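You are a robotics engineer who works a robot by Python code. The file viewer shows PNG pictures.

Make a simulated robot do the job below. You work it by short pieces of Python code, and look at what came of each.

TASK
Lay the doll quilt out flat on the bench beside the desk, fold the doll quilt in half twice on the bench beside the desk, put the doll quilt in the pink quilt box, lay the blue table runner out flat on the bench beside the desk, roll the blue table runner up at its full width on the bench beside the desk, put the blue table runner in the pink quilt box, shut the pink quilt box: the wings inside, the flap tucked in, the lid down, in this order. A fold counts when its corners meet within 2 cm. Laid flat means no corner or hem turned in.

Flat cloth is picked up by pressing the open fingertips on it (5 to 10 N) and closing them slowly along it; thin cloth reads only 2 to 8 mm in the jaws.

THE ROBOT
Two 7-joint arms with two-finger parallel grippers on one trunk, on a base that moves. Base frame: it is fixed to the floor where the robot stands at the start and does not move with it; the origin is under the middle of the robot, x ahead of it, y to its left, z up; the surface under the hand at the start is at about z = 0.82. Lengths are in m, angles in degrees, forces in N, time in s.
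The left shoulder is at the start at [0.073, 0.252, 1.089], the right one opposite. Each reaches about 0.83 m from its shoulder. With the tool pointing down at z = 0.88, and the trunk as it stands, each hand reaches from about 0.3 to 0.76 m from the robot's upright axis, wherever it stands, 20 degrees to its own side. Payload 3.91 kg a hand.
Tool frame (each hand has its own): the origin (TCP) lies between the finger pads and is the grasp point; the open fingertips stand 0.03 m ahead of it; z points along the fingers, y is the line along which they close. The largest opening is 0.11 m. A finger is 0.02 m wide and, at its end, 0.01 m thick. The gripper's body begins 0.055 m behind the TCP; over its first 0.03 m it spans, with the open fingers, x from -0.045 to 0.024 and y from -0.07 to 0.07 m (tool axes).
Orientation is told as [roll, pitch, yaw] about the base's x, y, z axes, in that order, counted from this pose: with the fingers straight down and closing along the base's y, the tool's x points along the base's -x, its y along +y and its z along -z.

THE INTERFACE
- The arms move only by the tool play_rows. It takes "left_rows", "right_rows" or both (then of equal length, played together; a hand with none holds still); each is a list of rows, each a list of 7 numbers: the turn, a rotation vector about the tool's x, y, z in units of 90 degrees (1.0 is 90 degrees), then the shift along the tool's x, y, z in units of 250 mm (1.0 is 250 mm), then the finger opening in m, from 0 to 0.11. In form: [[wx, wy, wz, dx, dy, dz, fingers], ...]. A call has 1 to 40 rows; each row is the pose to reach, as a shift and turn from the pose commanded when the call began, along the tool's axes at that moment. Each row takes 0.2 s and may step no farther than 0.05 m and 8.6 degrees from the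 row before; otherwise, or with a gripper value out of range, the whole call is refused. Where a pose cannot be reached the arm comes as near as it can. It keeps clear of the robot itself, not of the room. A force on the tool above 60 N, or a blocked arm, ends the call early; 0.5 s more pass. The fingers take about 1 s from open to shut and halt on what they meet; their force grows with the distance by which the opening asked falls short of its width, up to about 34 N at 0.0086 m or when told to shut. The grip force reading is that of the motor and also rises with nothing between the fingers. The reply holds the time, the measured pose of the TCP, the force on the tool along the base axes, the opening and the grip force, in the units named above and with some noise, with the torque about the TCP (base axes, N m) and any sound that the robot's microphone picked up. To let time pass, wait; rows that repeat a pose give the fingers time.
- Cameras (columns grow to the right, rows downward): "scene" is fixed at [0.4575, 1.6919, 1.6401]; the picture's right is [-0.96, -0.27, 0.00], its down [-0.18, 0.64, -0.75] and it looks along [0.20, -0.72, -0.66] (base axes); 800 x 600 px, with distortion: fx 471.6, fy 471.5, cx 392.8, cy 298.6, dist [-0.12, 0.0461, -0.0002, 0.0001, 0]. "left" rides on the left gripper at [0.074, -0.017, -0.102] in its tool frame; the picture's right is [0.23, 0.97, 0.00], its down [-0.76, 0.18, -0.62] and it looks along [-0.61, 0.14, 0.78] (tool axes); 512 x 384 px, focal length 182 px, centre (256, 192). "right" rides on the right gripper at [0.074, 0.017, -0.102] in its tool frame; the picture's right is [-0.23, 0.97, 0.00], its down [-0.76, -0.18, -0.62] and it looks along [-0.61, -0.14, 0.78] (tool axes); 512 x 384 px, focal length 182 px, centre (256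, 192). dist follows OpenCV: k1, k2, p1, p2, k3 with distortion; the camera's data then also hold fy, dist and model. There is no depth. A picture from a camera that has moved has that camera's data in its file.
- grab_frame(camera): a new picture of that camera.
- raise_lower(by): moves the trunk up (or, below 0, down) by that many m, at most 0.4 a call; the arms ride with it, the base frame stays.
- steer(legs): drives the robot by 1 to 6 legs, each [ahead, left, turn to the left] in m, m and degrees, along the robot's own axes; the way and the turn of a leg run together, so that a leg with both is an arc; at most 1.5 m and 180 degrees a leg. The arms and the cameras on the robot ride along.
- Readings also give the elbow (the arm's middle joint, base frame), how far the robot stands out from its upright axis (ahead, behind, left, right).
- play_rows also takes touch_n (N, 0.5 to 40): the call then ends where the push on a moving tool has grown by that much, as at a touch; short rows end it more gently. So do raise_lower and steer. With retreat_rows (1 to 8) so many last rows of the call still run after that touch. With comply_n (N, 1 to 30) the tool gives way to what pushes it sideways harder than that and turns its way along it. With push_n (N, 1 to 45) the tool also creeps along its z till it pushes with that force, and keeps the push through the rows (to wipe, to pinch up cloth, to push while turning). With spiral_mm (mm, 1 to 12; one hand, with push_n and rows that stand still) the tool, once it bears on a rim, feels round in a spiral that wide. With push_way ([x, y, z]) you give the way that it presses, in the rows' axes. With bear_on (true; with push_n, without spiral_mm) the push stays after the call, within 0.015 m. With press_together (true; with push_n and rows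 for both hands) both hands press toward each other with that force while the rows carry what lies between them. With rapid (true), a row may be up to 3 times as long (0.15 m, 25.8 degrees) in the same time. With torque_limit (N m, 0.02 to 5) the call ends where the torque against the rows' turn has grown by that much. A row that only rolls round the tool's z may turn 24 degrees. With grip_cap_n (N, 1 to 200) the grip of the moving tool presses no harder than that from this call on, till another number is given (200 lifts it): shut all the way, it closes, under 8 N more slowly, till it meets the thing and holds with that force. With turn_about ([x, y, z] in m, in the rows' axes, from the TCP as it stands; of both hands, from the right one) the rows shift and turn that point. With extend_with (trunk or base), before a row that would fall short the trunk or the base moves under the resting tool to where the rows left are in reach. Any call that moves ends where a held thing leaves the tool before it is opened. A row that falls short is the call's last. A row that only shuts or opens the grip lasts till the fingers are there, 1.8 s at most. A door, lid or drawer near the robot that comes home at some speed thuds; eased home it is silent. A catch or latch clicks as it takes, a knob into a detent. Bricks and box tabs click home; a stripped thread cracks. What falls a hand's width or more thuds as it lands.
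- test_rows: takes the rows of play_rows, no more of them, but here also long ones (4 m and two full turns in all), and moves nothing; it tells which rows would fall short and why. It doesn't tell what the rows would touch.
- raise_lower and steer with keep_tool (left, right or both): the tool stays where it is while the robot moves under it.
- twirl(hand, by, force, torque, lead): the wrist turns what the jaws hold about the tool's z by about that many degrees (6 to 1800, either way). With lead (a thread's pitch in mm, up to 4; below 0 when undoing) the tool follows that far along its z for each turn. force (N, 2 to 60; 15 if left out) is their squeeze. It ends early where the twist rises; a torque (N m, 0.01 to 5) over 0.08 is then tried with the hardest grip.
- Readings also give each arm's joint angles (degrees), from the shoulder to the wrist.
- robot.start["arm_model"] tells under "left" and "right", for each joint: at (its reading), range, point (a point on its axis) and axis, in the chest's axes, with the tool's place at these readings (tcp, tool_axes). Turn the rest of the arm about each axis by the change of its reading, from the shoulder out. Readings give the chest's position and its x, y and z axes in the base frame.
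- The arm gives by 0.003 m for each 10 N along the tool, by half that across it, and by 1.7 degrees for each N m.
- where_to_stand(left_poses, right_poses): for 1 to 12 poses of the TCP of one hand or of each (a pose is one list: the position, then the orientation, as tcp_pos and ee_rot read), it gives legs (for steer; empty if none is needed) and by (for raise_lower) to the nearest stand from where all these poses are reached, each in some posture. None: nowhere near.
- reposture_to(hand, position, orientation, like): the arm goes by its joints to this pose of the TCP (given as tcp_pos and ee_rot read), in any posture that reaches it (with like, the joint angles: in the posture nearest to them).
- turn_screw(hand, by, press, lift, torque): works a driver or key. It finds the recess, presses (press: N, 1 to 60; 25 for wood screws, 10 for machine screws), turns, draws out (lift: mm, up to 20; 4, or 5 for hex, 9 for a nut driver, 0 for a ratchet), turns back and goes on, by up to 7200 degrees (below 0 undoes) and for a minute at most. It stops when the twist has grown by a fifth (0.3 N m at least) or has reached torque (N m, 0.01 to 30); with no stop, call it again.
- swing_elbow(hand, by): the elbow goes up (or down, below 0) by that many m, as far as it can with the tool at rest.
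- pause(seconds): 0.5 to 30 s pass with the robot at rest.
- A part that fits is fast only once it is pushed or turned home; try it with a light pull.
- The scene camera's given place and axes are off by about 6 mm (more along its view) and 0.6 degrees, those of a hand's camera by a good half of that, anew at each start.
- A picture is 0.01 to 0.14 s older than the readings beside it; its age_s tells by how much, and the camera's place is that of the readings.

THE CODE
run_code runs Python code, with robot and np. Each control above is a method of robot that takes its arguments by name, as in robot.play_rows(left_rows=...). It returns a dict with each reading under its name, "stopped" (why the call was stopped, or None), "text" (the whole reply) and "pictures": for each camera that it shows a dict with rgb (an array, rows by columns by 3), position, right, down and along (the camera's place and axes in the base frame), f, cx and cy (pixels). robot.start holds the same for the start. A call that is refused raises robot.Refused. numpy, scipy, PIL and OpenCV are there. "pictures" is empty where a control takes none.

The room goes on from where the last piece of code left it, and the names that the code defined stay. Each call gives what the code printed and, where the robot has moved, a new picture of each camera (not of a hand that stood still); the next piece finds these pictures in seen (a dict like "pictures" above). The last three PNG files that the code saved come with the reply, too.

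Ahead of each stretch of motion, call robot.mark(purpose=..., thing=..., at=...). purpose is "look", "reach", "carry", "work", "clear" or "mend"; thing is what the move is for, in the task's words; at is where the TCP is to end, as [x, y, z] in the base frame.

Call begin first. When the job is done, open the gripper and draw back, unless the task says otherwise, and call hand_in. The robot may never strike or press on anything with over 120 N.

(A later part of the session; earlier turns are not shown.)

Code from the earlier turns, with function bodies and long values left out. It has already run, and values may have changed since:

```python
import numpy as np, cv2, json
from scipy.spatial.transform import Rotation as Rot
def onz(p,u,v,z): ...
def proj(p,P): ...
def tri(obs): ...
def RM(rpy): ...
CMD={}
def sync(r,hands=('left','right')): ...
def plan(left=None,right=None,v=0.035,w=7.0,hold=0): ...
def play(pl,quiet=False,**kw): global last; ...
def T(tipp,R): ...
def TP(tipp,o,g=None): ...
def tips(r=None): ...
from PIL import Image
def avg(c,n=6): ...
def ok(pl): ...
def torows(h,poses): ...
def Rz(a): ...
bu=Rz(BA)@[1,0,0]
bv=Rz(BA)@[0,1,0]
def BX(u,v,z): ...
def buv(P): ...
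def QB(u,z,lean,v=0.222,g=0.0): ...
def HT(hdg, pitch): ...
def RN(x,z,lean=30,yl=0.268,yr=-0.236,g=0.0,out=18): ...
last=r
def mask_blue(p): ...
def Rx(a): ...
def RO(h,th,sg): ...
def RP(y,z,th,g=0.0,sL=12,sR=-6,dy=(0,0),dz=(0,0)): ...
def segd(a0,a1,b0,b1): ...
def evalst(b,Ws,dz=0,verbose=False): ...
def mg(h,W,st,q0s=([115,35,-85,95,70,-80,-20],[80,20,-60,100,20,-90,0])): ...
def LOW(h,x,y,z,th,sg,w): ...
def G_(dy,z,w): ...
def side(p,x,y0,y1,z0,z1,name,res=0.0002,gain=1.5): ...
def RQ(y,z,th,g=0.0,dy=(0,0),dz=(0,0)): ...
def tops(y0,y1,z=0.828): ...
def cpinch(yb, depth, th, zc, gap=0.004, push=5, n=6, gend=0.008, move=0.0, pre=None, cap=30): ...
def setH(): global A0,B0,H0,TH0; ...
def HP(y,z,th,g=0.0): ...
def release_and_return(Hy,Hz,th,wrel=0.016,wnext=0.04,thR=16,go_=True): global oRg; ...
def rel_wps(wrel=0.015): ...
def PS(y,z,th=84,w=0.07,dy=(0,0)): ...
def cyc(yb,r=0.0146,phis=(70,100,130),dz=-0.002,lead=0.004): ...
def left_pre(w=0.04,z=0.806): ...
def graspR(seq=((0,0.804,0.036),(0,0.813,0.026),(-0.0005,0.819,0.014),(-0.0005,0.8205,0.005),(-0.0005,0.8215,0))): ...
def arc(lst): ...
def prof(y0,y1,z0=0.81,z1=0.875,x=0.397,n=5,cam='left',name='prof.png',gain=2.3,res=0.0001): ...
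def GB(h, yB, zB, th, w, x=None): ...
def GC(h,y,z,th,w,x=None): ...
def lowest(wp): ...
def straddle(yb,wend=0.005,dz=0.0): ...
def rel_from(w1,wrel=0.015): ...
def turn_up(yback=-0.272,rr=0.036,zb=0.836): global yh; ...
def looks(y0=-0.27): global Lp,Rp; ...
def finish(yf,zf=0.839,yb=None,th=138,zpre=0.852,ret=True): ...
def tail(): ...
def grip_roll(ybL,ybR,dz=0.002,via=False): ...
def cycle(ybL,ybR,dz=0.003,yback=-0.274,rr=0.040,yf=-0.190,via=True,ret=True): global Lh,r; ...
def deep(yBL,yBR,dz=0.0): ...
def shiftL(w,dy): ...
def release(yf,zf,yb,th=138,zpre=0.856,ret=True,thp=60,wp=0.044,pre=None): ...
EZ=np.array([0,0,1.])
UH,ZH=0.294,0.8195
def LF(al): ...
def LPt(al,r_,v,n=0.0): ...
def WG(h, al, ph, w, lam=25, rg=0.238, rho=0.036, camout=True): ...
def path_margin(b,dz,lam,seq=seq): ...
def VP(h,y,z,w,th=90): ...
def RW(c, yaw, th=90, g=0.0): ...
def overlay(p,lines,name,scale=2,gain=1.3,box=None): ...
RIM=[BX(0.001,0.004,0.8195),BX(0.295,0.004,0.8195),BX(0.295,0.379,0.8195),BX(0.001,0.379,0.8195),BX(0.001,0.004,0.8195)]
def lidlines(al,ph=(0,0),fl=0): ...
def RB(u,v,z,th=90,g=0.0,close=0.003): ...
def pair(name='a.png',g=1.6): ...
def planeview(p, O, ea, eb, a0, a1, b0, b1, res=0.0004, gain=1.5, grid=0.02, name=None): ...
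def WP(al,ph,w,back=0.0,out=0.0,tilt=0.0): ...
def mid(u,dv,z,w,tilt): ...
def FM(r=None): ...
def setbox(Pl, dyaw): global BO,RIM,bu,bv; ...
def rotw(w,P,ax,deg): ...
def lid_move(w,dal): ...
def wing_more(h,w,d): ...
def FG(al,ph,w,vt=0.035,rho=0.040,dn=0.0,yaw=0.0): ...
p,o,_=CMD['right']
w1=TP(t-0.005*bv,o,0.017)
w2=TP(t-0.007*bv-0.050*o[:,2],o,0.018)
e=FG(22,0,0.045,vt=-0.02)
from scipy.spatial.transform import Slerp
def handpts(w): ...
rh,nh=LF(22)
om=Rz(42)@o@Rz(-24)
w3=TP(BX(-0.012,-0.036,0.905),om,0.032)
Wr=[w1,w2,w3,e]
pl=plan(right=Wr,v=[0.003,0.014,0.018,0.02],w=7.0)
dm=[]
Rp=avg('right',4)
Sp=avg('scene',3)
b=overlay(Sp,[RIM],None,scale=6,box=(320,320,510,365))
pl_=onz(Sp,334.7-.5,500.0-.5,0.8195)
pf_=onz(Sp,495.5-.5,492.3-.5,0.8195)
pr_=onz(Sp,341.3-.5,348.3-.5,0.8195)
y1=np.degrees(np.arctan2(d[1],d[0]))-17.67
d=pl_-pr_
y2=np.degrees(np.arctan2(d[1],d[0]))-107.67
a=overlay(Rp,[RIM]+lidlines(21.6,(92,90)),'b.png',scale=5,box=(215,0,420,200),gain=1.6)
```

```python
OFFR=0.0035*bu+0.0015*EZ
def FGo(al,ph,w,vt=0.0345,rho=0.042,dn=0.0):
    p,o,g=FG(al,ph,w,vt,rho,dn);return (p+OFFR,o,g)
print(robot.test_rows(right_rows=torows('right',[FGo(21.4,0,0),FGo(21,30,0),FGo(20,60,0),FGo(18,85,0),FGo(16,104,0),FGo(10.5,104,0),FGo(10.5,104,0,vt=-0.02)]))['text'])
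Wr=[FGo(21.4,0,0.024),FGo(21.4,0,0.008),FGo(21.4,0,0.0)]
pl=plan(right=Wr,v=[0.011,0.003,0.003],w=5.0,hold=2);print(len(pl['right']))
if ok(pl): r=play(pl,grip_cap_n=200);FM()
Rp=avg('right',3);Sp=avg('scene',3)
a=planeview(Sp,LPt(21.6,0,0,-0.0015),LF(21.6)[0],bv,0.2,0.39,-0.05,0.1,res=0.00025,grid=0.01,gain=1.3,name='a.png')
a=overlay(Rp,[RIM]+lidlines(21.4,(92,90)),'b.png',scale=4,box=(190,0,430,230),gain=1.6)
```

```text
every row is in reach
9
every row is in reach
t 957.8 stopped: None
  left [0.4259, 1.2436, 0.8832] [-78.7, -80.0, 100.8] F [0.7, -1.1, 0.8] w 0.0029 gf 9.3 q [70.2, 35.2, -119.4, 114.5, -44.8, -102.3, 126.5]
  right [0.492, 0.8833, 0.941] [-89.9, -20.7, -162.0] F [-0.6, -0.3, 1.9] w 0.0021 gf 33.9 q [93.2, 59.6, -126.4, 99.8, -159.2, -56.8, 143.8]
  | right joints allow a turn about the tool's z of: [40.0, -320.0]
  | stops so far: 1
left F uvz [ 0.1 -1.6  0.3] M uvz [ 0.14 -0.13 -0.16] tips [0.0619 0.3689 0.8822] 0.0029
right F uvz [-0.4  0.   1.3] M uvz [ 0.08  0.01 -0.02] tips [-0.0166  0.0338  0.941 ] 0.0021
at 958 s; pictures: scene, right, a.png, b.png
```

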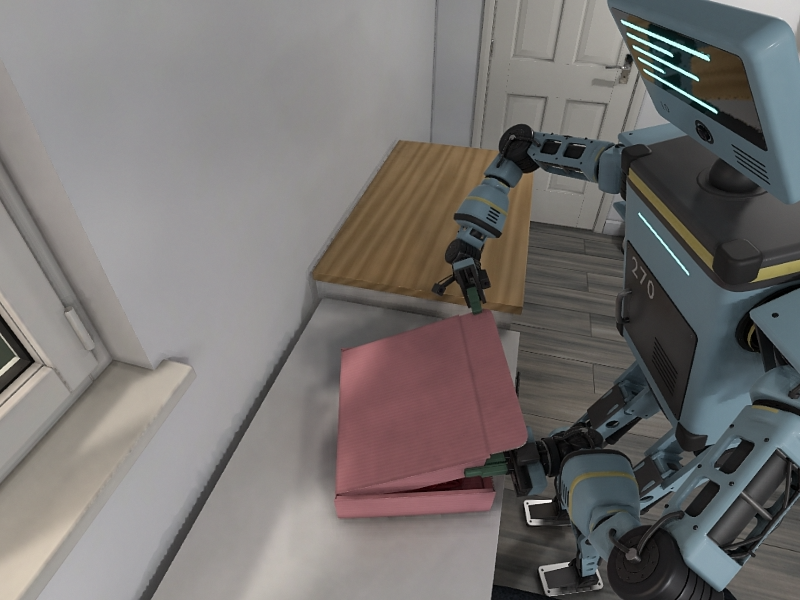

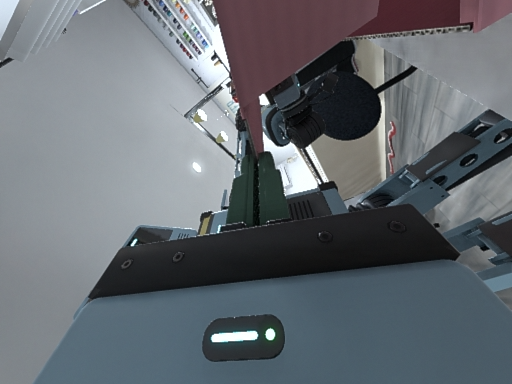

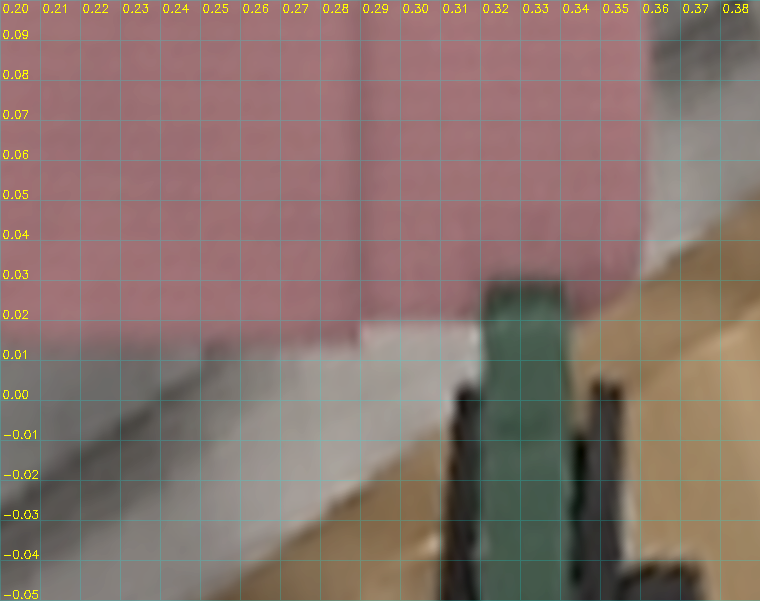

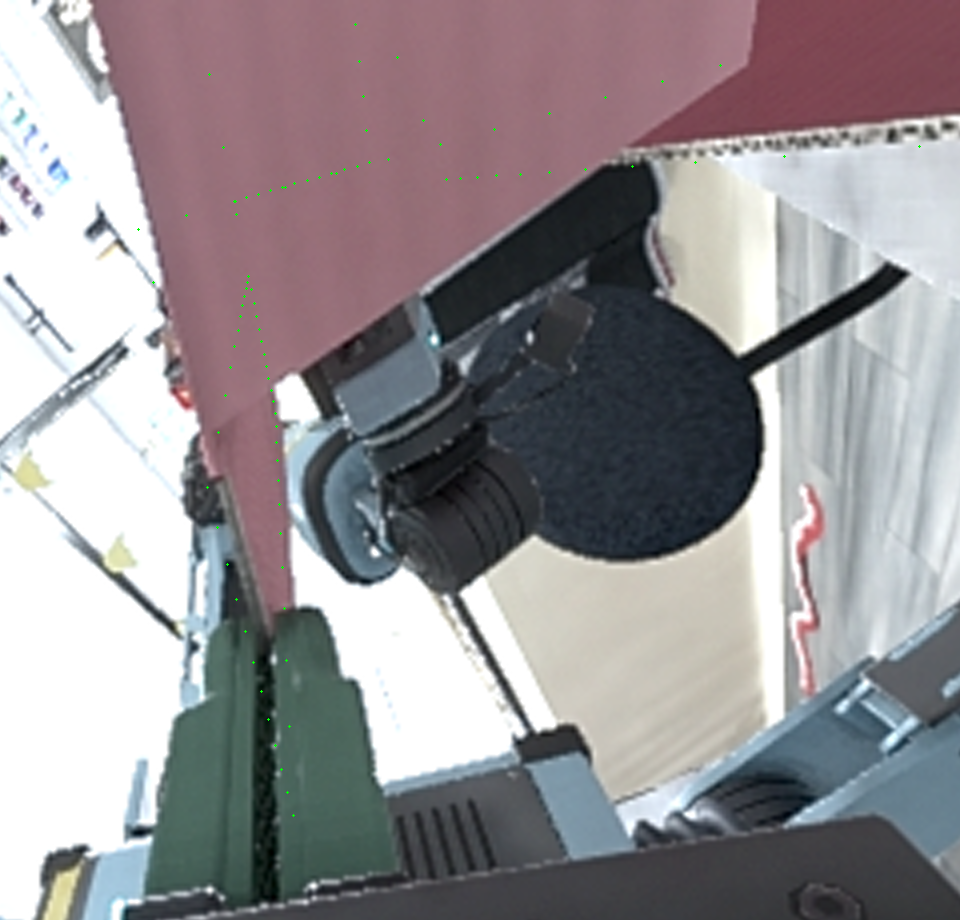

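```python
def VO_(pitch,yaw=0.0):
    a=np.radians(pitch);z=np.cos(a)*bu-np.sin(a)*EZ;return Rz(yaw)@np.stack([bv,np.cross(z,bv),z],1)
p,o,_=CMD['left'];t=p+0.03*o[:,2]
eL=TP(BX(0.0,0.235,1.0),VO_(58,-12),0.012)
sl=Slerp([0,1],Rot.from_matrix([o,eL[1]]))
Wl=[TP(t+0.003*bv,o,0.016),TP(t+0.005*bv-0.050*o[:,2],o,0.016),TP(BX(0.0,0.410,0.905),sl(0.12).as_matrix(),0.014),TP(BX(-0.005,0.395,0.985),sl(0.5).as_matrix(),0.012),eL]
pl=plan(left=Wl,v=[0.003,0.014,0.018,0.022,0.03],w=7.5);print(len(pl['left']))
rh,nh=LF(21.4);dm=[]
for w in pl['left']:
    Q=handpts(w)-BX(UH,0,ZH);r_,v_,n_=Q@rh,Q@bv,Q@nh
    dm.append(np.sqrt(np.maximum(r_-0.361,0)**2+np.maximum(v_-0.366,0)**2+n_**2).min())
print(np.round(dm,3),min(handpts(w)[:,2].min() for w in pl['left']))
robot.mark(purpose='reach',thing='pink quilt box lid',at=[float(x) for x in T(LPt(11,0.262,0.215,-0.003),eL[1])])
if min(dm)>0.005 and ok(pl): r=play(pl);FM()
Lp=avg('left',3);Rp=avg('right',3);Sp=avg('scene',3)
overlay(Sp,[RIM]+lidlines(21.4,(92,92)),'a.png',scale=3,box=(310,260,590,535));
```

```text
23
[0.001 0.004 0.008 0.013 0.024 0.024 0.023 0.028 0.021 0.016 0.016 0.02
 0.022 0.026 0.032 0.025 0.026 0.028 0.031 0.034 0.037 0.041 0.044] 0.799760727842028
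at 958 s; pictures: a.png
```

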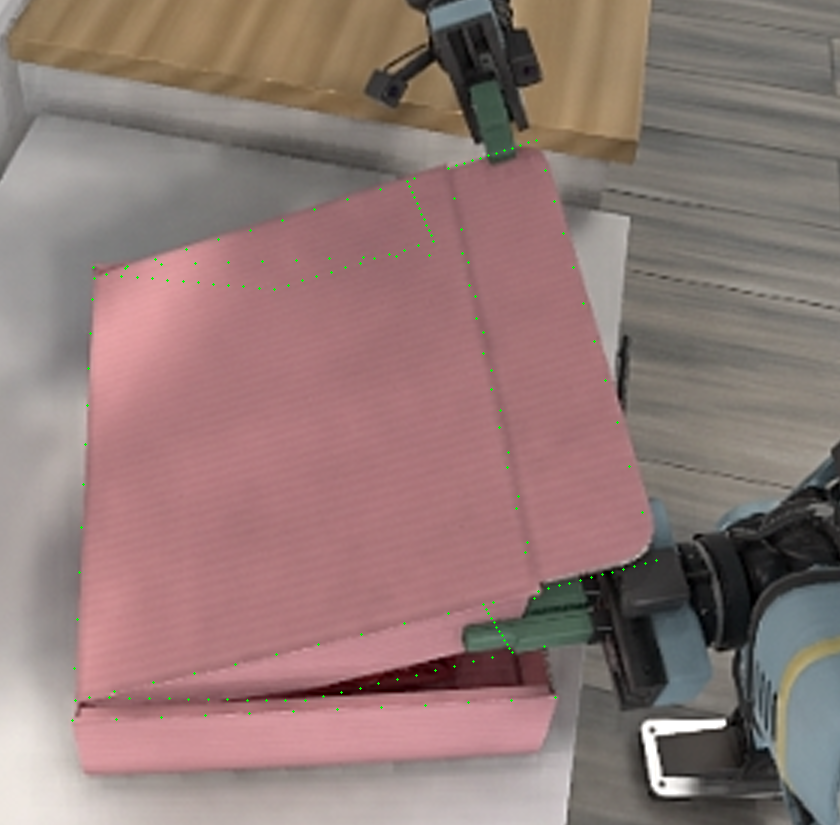

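```python
if ok(pl): r=play(pl);FM()
Lp=avg('left',3);Rp=avg('right',3);Sp=avg('scene',3)
overlay(Sp,[RIM]+lidlines(21.4,(92,92)),'a.png',scale=3,box=(310,260,590,535));
```

```text
left hand would fall short: row 12, 13, 14, 15, 16, 17, 18, 19, 20, 21, 22, 23 (row 12: joint 4 at its end (1 is at the shoulder); short by 0.004 m and 1.0 degrees; another posture of the arm reaches the last pose; with extend_with the robot looks for a place from which the rows are in reach)
at 958 s; pictures: scene, a.png
```

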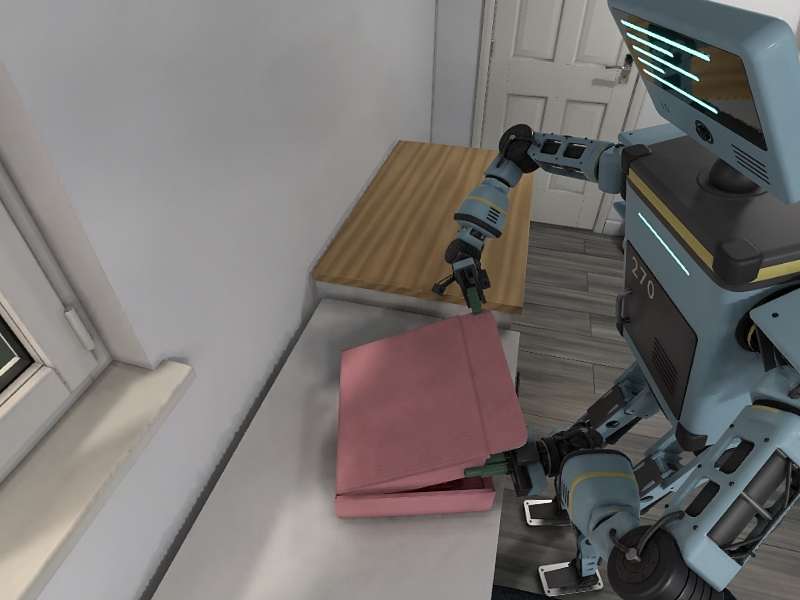

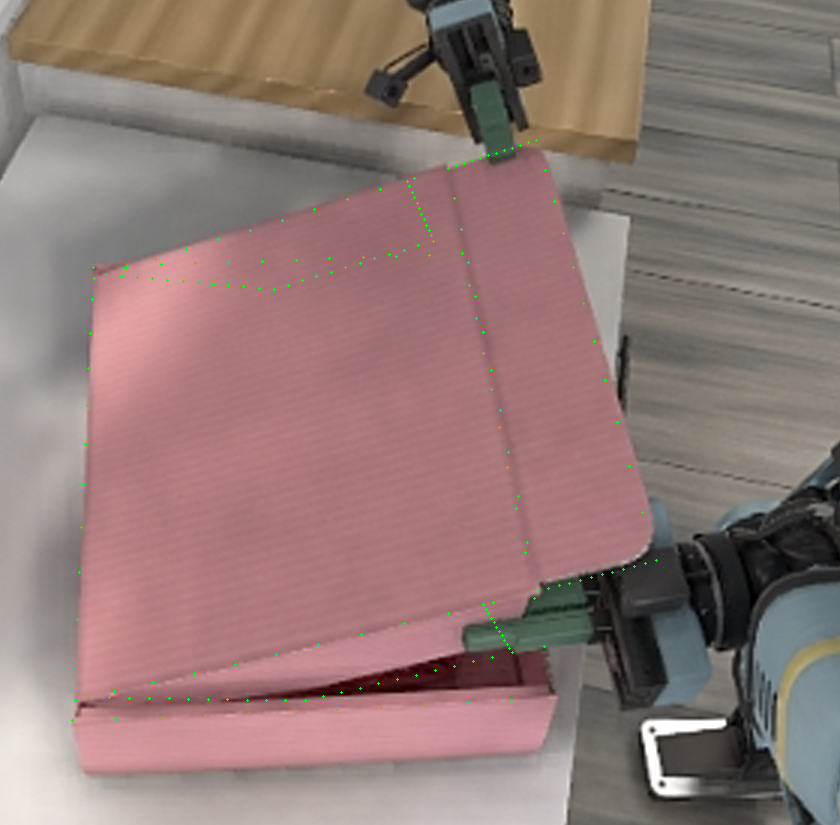

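```python
eL=TP(BX(0.035,0.235,0.985),VO_(78,-10),0.012)
def oL(yaw,pitch,roll): 
    a=np.radians(pitch);z=np.cos(a)*bu-np.sin(a)*EZ;y=np.cross(z,bv);return Rz(yaw)@np.stack([bv,y,z],1)@Rz(roll-90)
print(Rot.from_matrix(oL(0,0,0).T@o).as_rotvec(degrees=True))
Wl=[TP(t+0.003*bv,o,0.016),TP(t+0.005*bv-0.050*o[:,2],o,0.016),TP(BX(0.012,0.420,0.893),oL(-18,6,8),0.014),TP(BX(0.045,0.425,0.935),oL(-32,28,35),0.012),TP(BX(0.055,0.37,0.985),oL(-25,55,65),0.012),eL]
pl=plan(left=Wl,v=[0.003,0.014,0.018,0.022,0.03,0.03],w=7.8);print(len(pl['left']))
dm=[]
for w in pl['left']:
    Q=handpts(w)-BX(UH,0,ZH);r_,v_,n_=Q@rh,Q@bv,Q@nh
    dm.append(np.sqrt(np.maximum(r_-0.361,0)**2+np.maximum(v_-0.366,0)**2+n_**2).min())
print(np.round(dm,3),min(handpts(w)[:,2].min() for w in pl['left']))
print([buv(w[0]+w[1]@[0.08,-0.017,-0.102]).round(2).tolist() for w in pl['left'][4:16:2]])
good=ok(pl)
```

```text
[ -4.4472   1.9032 -10.1963]
25
[0.001 0.004 0.008 0.013 0.024 0.027 0.029 0.034 0.043 0.039 0.036 0.035
 0.035 0.038 0.041 0.034 0.033 0.036 0.043 0.051 0.048 0.048 0.048 0.048
 0.048] 0.799760727842028
[[-0.12, 0.33, 0.81], [-0.12, 0.39, 0.82], [-0.12, 0.46, 0.83], [-0.11, 0.49, 0.86], [-0.09, 0.51, 0.89], [-0.07, 0.53, 0.93]]
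every row is in reach
at 958 s; pictures: scene
```

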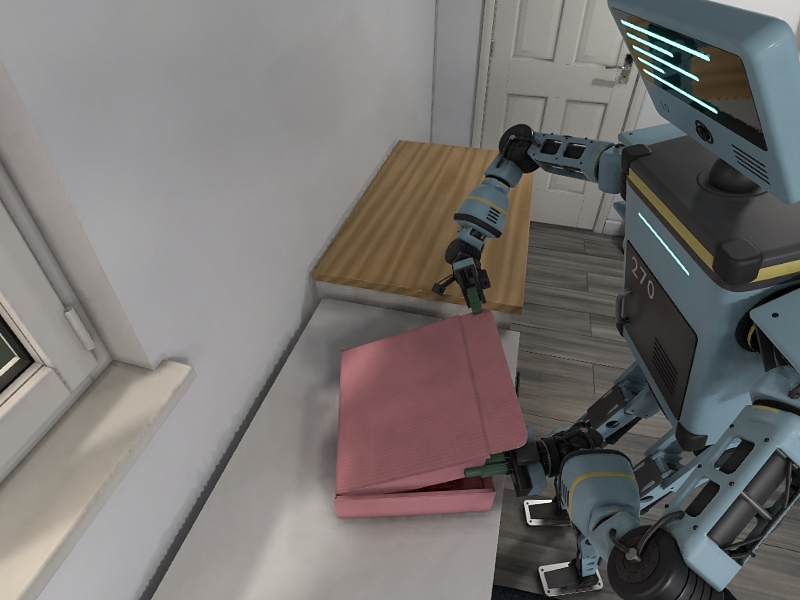

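```python
for z in(0.8,0.9,1.0): 
    P=onz(Sp,708,580,z);print(z,P.round(3),proj(Rp,P[None]).round())
WR=np.array([w[0]-0.19*w[1][:,2] for w in pl['left']]);print(WR[np.argmax(WR[:,1])].round(3),last['left_elbow'])
```

```text
0.8 [0.02  1.308 0.8  ] [[335. 138.]]
0.9 [0.072 1.352 0.9  ] [[302. 136.]]
1.0 [0.125 1.397 1.   ] [[271. 134.]]
[0.232 1.35  1.038] [0.1999, 1.4332, 1.0424]
at 958 s; pictures: none, as the robot has not moved
```

```python
pa=dict(Rp)
Rr=RM([-10.2,-19.8,111.2]);pc=np.array([0.7847,0.9391,1.1344])
pa.update(position=pc+Rr@[0.074,0.017,-0.102],right=Rr@[-0.23,0.97,0],down=Rr@[-0.76,-0.18,-0.62],along=Rr@[-0.61,-0.14,0.78])
def ell(c,a,b,ang,n=40):
    t=np.linspace(0,2*np.pi,n);ca,sa=np.cos(np.radians(ang)),np.sin(np.radians(ang));return np.stack([c[0]+a*np.cos(t)*ca-b*np.sin(t)*sa,c[1]+a*np.cos(t)*sa+b*np.sin(t)*ca],1)
print(tri([(pa,433,186),(Rp,341,106)]))
G=np.stack(np.meshgrid(np.arange(-0.3,0.4,0.01),np.arange(1.15,1.95,0.01),np.arange(0.6,1.1,0.01)),-1).reshape(-1,3)
def inside(q,c,a,b,ang):
    d=q-c;ca,sa=np.cos(np.radians(ang)),np.sin(np.radians(ang));return ((d[:,0]*ca+d[:,1]*sa)/a)**2+((-d[:,0]*sa+d[:,1]*ca)/b)**2<1
m=inside(proj(pa,G),np.array([433,186]),50,29,-22)&inside(proj(Rp,G),np.array([341,106]),41,35,0)
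H=G[m];print(H.min(0),H.max(0))
print('wrist',min(np.linalg.norm(H-w,axis=1).min() for w in WR),'hand',min(np.linalg.norm(H[:,None]-handpts(w)[None],axis=2).min() for w in pl['left'][::3]),'elbow',np.linalg.norm(H-last['left_elbow'],axis=1).min())
```

```text
(array([0.0195, 1.4303, 0.7272]), [0.0112, 0.0112])
[-0.3   1.15  0.6 ] [0.35 1.94 0.88]
wrist 0.0204113558735475 hand 0.004565240937468617 elbow 0.1916455321681147
at 958 s; pictures: none, as the robot has not moved
```

```python
q=proj(Sp,H);keep=(q[:,1]>598)|((abs(q[:,0]-709)<32)&(q[:,1]>575));H2=H[keep];print(H2.min(0),H2.max(0))
dW=min(np.linalg.norm(H2-w,axis=1).min() for w in WR);dH=min(np.linalg.norm(H2[:,None]-handpts(w)[None],axis=2).min() for w in pl['left'][::2]);print(dW,dH)
if good and dW>0.09 and dH>0.04:
    r=play(pl);FM()
    Lp=avg('left',3);Rp=avg('right',3);Sp=avg('scene',3)
    overlay(Sp,[RIM]+lidlines(21.4,(92,92)),'a.png',scale=3,box=(310,260,590,535));
```

```text
[-0.3   1.27  0.6 ] [0.22 1.94 0.86]
0.11012219187411731 0.07902732938743202
t 963.4 stopped: None
  left [0.463, 1.118, 1.0127] [12.2, 0.0, -82.0] F [0.4, -0.6, -0.6] w 0.0129 gf 0.1 q [126.2, 17.6, -115.9, 114.3, 87.6, -63.5, -4.2]
  right [0.492, 0.883, 0.9407] [-89.9, -20.7, -161.9] F [-0.3, 0.2, -0.5] w 0.0021 gf 34.3 q [93.1, 59.4, -126.5, 99.5, -159.2, -57.1, 143.8]
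  | left joints allow a turn about the tool's z of: [160.0, -180.0]
  | stops so far: 1
left F uvz [ 0.2 -0.7 -0.6] M uvz [-0.01  0.01  0.  ] tips [0.0347 0.2348 0.9834] 0.0129
right F uvz [-0.2  0.3 -0.5] M uvz [ 0.01 -0.03  0.06] tips [-0.0167  0.0335  0.9407] 0.0021
at 963 s; pictures: scene, left, a.png
```

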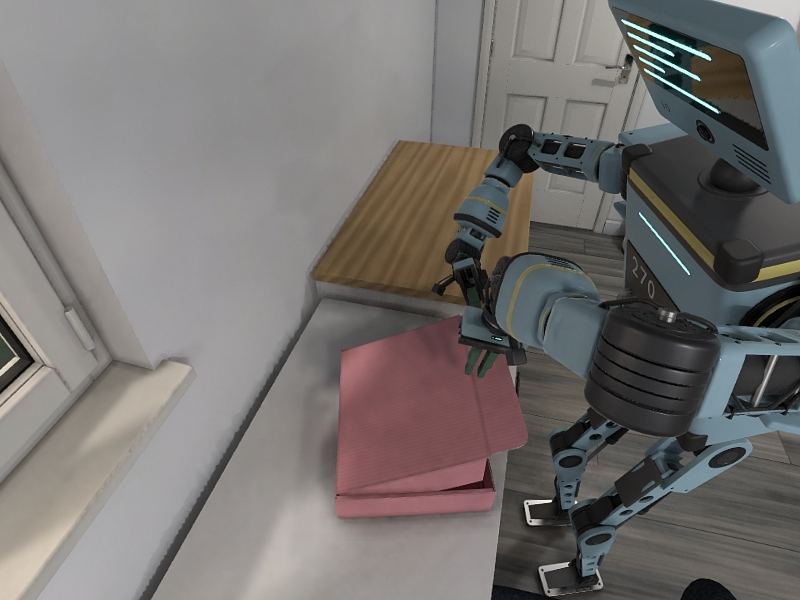

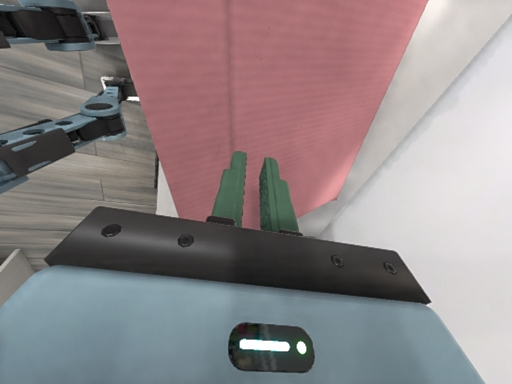

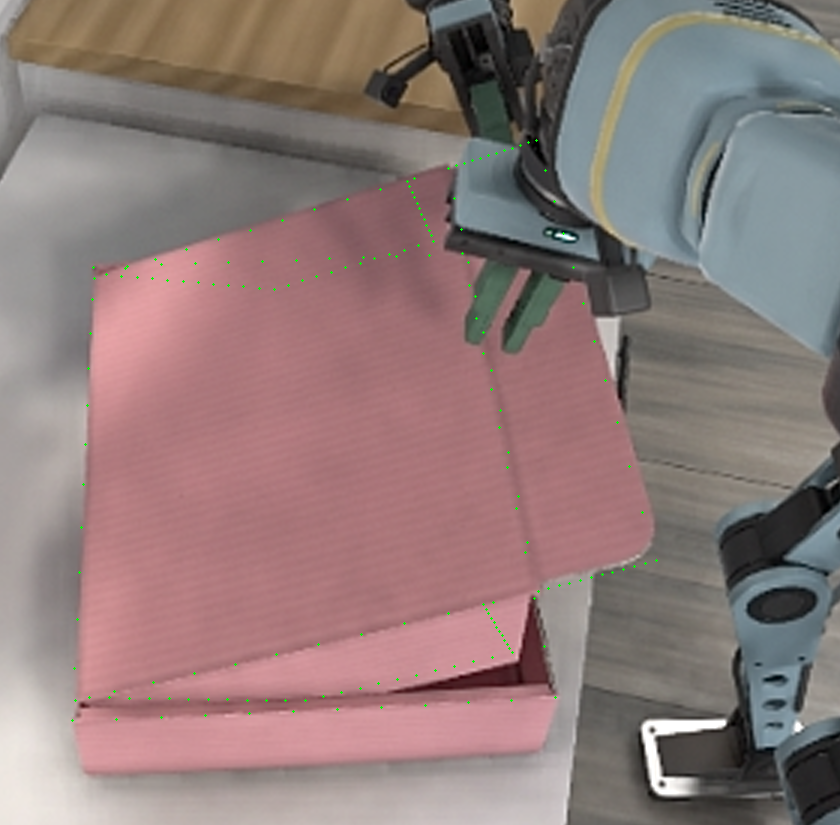

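```python
robot.mark(purpose='work',thing='pink quilt box flap',at=[float(x) for x in FGo(10.8,102,0)[0]])
seqf=[(21.3,12),(21.1,24),(20.8,36),(20.4,48),(19.9,60),(19.4,70),(18.9,80),(18.4,90)]
pl=plan(right=[FGo(a,p,0) for a,p in seqf[:4]],v=0.008,w=4.5,hold=2)
if ok(pl): r=play(pl,quiet=True);FM();print(r['stopped'])
if r['stopped'] is None and np.abs(r['right_force']).max()<9 and r['right_gripper_width']>0.001:
    pl=plan(right=[FGo(a,p,0) for a,p in seqf[4:]],v=0.008,w=4.5,hold=2)
    if ok(pl): r=play(pl);FM()
Rp=avg('right',3);Sp=avg('scene',3);Lp=avg('left',2)
overlay(Sp,[RIM]+lidlines(18.4,(92,92),90),'a.png',scale=3,box=(310,260,590,535));
planeview(Rp,BX(0,0.019,0),bu,EZ,-0.04,0.10,0.79,0.93,res=0.00016,grid=0.01,gain=1.6,name='b.png');print(buv(np.array(Rp['position'])))
```

```text
every row is in reach
left F uvz [-0.2 -0.   0. ] M uvz [-0.03 -0.01  0.02] tips [0.0361 0.2337 0.9845] 0.0129
right F uvz [ 0.3 -0.6 -0.1] M uvz [0.01 0.44 0.04] tips [-0.0148  0.0353  0.9001] 0.0022
None
every row is in reach
t 969.3 stopped: None
  left [0.4648, 1.1175, 1.0137] [12.1, 0.1, -82.0] F [-0.1, -0.1, -0.8] w 0.0129 gf 0.1 q [126.4, 17.6, -115.7, 114.2, 87.9, -63.7, -4.4]
  right [0.5156, 0.891, 0.8702] [-90.3, 71.6, -162.3] F [1.5, 0.1, 0.3] w 0.0024 gf 33.8 q [81.1, 50.8, -120.5, 82.9, -159.1, -63.8, 49.4]
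  | right joints allow a turn about the tool's z of: [130.0, -220.0]
  | stops so far: 1
left F uvz [ 0.  -0.1  0. ] M uvz [-0.03  0.01 -0.02] tips [0.0362 0.2338 0.9844] 0.0129
right F uvz [-0.9 -0.3 -0.2] M uvz [0.05 0.27 0.01] tips [0.0082 0.0338 0.8702] 0.0024
[ 0.0477 -0.0973  0.9366]
at 969 s; pictures: scene, right, a.png, b.png
```

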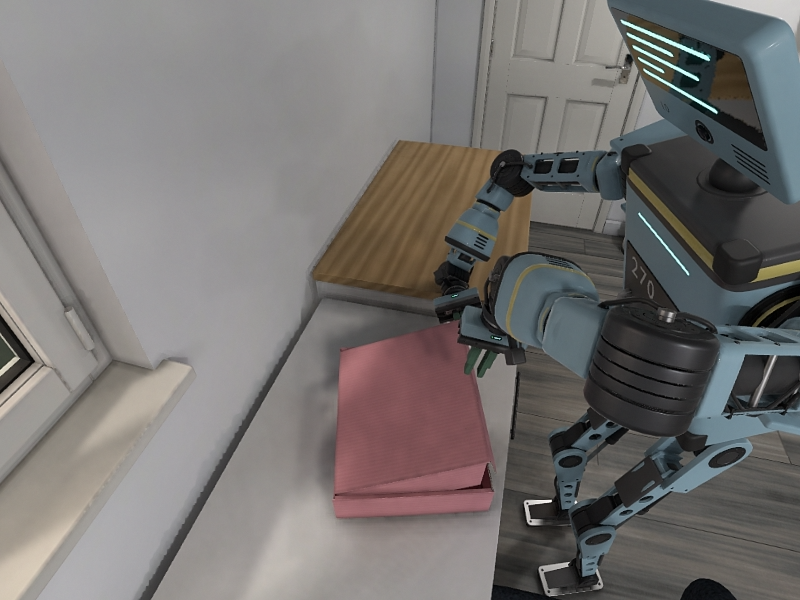

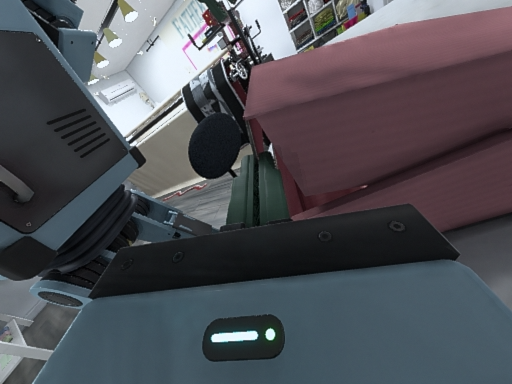

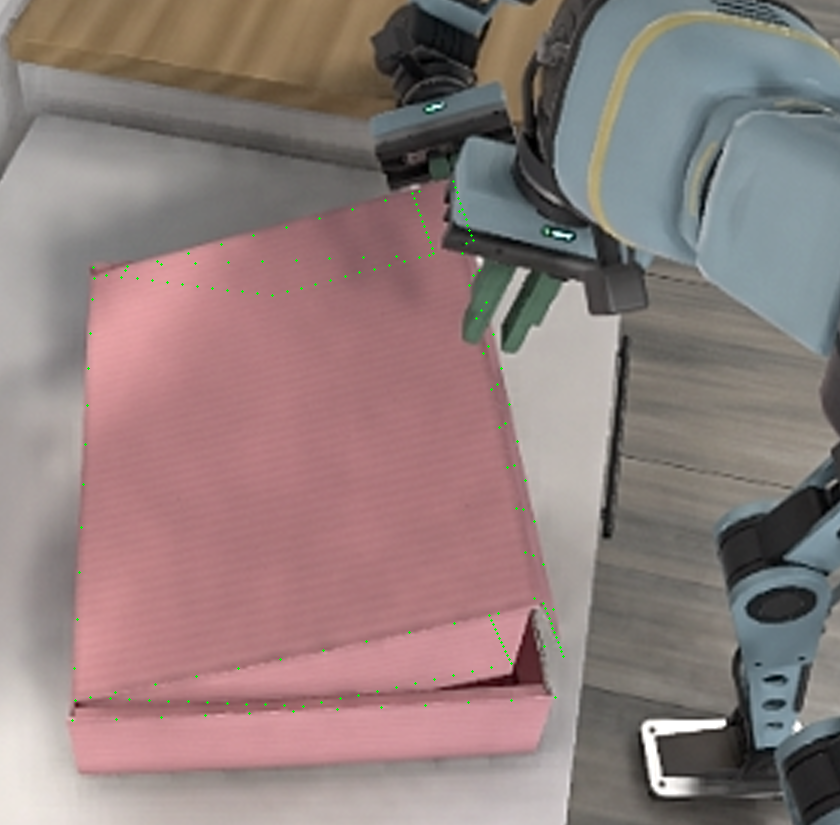

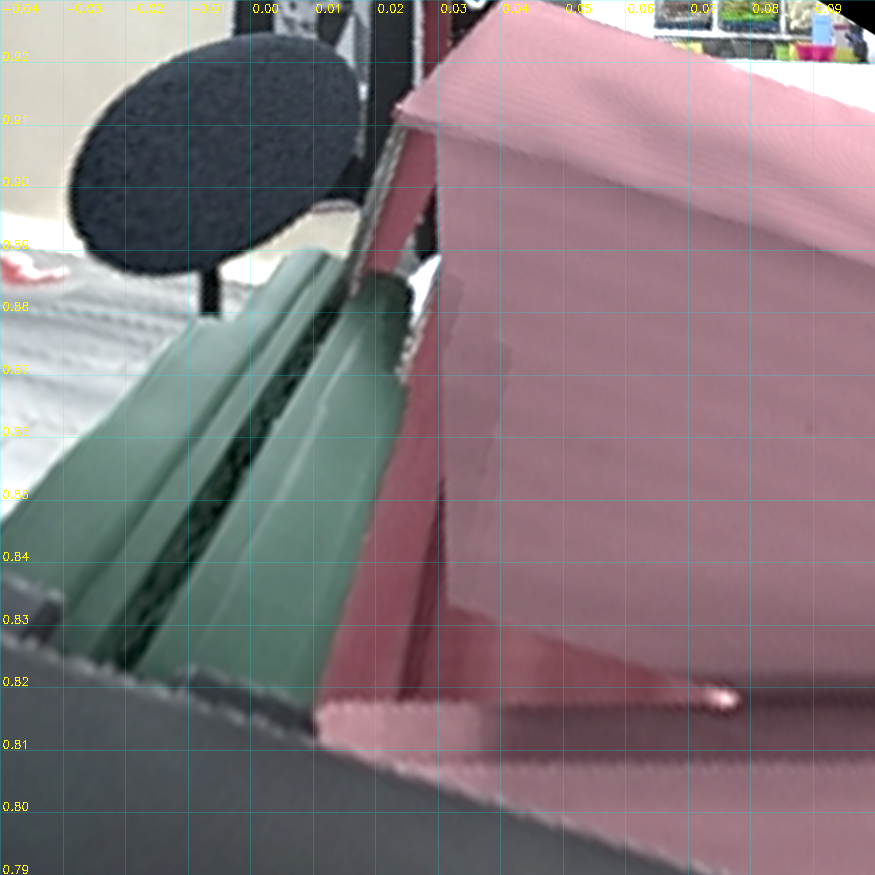

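```python
pl=plan(right=[FGo(17.5,95.5,0),FGo(16.3,101,0),FGo(14.8,101,0)],v=0.005,w=3.0,hold=2)
if ok(pl): r=play(pl);FM()
Rp=avg('right',4);Sp=avg('scene',4);Lp=avg('left',3)
overlay(Sp,[],'a.png',scale=10,box=(440,420,520,520));
planeview(Rp,BX(0,0.019,0),bu,EZ,-0.04,0.10,0.79,0.93,res=0.00016,grid=0.01,gain=1.8,name='b.png');print(buv(np.array(Rp['position'])))
overlay(Lp,[],'c.png',scale=3,box=(100,0,400,240),gain=1.0);
```

```text
every row is in reach
t 971.9 stopped: stopped in row 10 (right hand): the arm was blocked (hand on something outside); the commanded pose is now the measured one
  left [0.4595, 1.1171, 1.0132] [12.2, 0.0, -82.0] F [-0.4, 0.2, -0.5] w 0.0129 gf 0.0 q [126.1, 17.5, -115.9, 114.1, 87.6, -63.6, -4.3]
  right [0.5207, 0.8934, 0.8574] [-92.6, 86.2, -165.0] F [-0.8, -1.1, -0.2] w 0.0024 gf 33.9 q [78.7, 48.3, -119.1, 77.7, -159.0, -66.0, 35.2]
  | right joints allow a turn about the tool's z of: [150.0, -210.0]
  | the right wrist leant on something, up to 66 N
  | hardest press of base, trunk or arm so far: 66 N
  | stops so far: 2
  | stopped in row 10 (right hand): the arm was blocked (hand on something outside); the commanded pose is now the measured one
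left F uvz [ 0.4 -0.1  0. ] M uvz [0.02 0.03 0.03] tips [0.0311 0.2351 0.9839] 0.0129
right F uvz [-1.3 -1.3 -0.3] M uvz [-0.06  0.34  0.  ] tips [0.014  0.0345 0.8575] 0.0024
[ 0.0359 -0.0974  0.9305]
at 972 s; hardest press of base, trunk or arm so far: 66 N; pictures: scene, right, left, a.png, b.png, c.png
```

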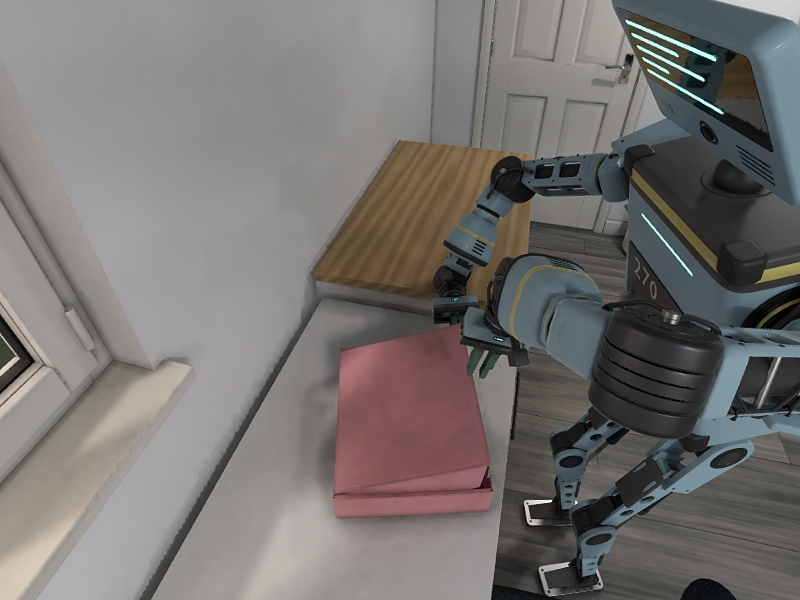

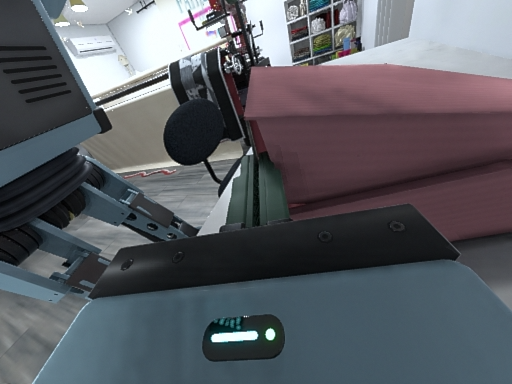

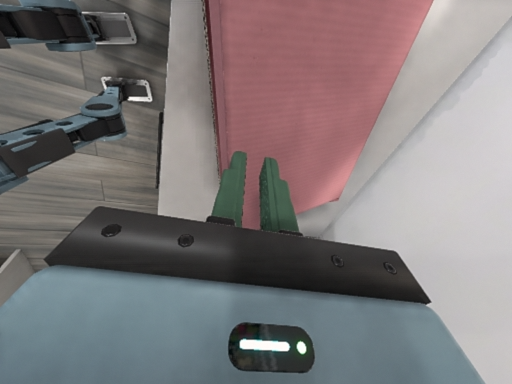

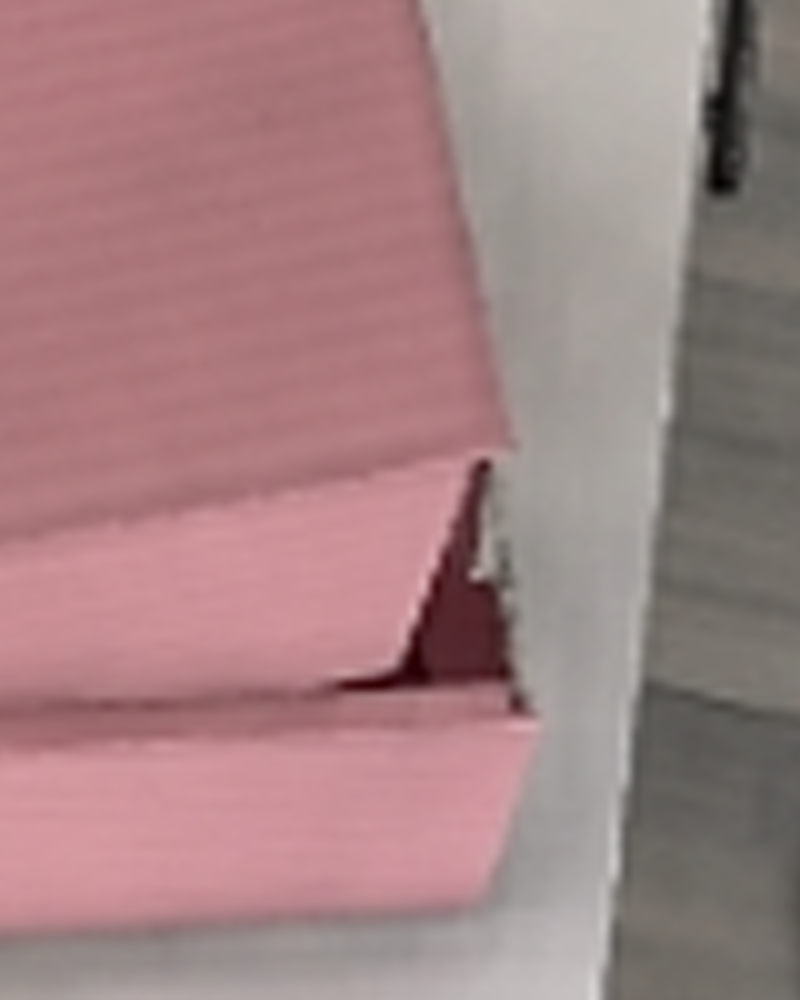

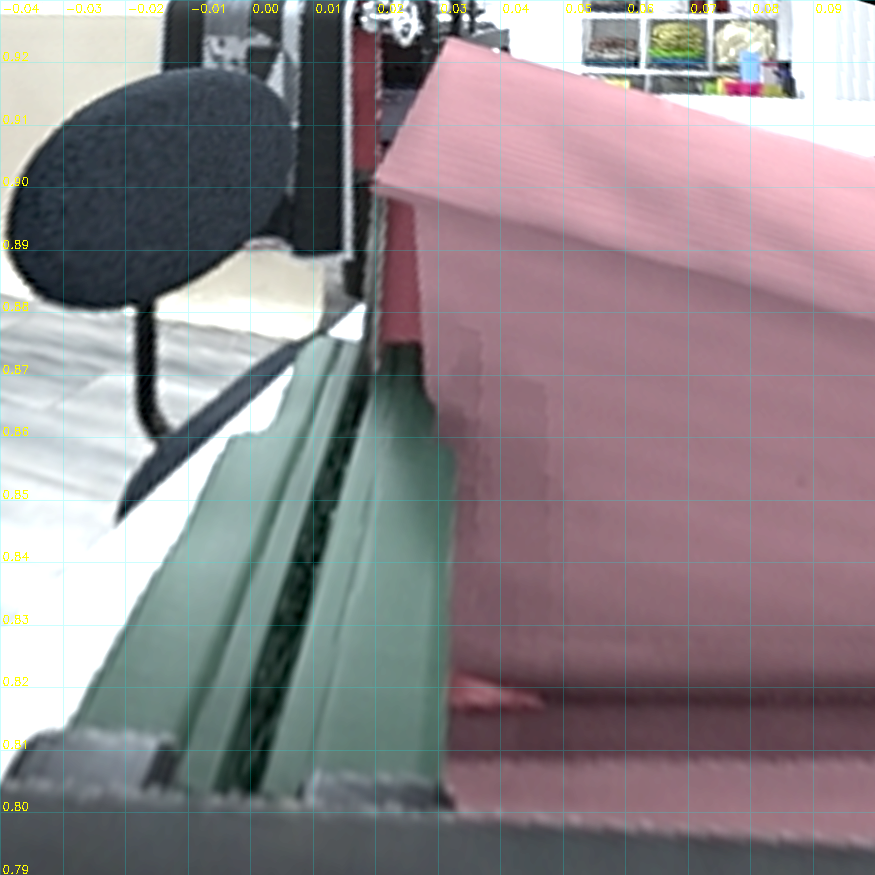

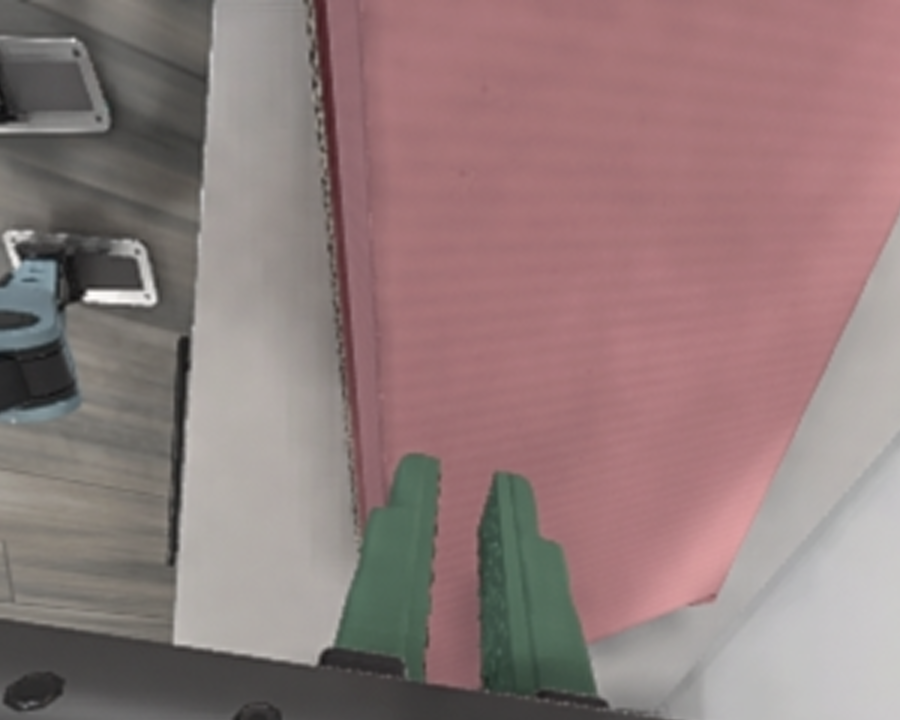

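```python
sync(last,['right']);p,o,_=CMD['right'];t=p+0.03*o[:,2]
print('tool z',o[:,2],'wrist',(t-0.22*o[:,2]).round(3))
def RT(tilt,dal,g=0.0):
    P=t-0.006*o[:,2];ax=o[:,1]*np.sign(np.cross(o[:,1],-o[:,2])[2])
    return lid_move(rotw((p,o,g),P,ax,tilt),dal)
for a_ in((4,0),(9,-1.2),(13,-3),(13,-4.7)):
    w=RT(*a_);tt=w[0]+0.03*w[1][:,2];print(a_,buv(tt),'wrist',(tt-0.22*w[1][:,2]).round(3))
robot.mark(purpose='mend',thing='pink quilt box flap',at=[float(x) for x in RT(9,-1.2)[0]])
pl=plan(right=[RT(4,0),RT(9,-0.6)],v=0.004,w=2.5,hold=2)
if ok(pl): r=play(pl,grip_cap_n=26);FM()
Rp=avg('right',4);Sp=avg('scene',4);Lp=avg('left',3)
overlay(Sp,[RIM],'a.png',scale=4,box=(320,250,530,530));
overlay(Lp,[],'c.png',scale=3,box=(100,0,400,240),gain=1.0);
```

```text
tool z [-0.3023  0.9532  0.003 ] wrist [0.578 0.712 0.857]
(4, 0) [0.014  0.0345 0.8571] wrist [0.579 0.713 0.872]
(9, -1.2) [0.0133 0.0344 0.8507] wrist [0.578 0.715 0.884]
(13, -3) [0.0124 0.0344 0.8414] wrist [0.576 0.717 0.89 ]
(13, -4.7) [0.0119 0.0344 0.8331] wrist [0.574 0.716 0.882]
every row is in reach
t 974.0 stopped: None
  left [0.4635, 1.1163, 1.0122] [12.1, 0.1, -82.0] F [-0.3, 0.6, 0.5] w 0.0129 gf 0.0 q [126.2, 17.5, -115.8, 114.2, 87.6, -63.6, -4.3]
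  right [0.5238, 0.8929, 0.8569] [-27.1, 81.3, -99.1] F [-0.1, 0.5, -0.3] w 0.0024 gf 33.8 q [85.5, 49.8, -124.9, 83.2, -160.9, -57.8, 36.8]
  | right joints allow a turn about the tool's z of: [140.0, -210.0]
  | the right wrist leant on something, up to 40 N
  | hardest press of base, trunk or arm so far: 66 N
  | stops so far: 2
left F uvz [ 0.  -0.3 -0.2] M uvz [-0.04  0.01 -0.02] tips [0.0346 0.2331 0.9829] 0.0129
right F uvz [-0.2  1.1  0.2] M uvz [ 0.59  0.37 -0.04] tips [0.0165 0.0328 0.8529] 0.0024
at 974 s; hardest press of base, trunk or arm so far: 66 N; pictures: scene, right, left, a.png, c.png
```

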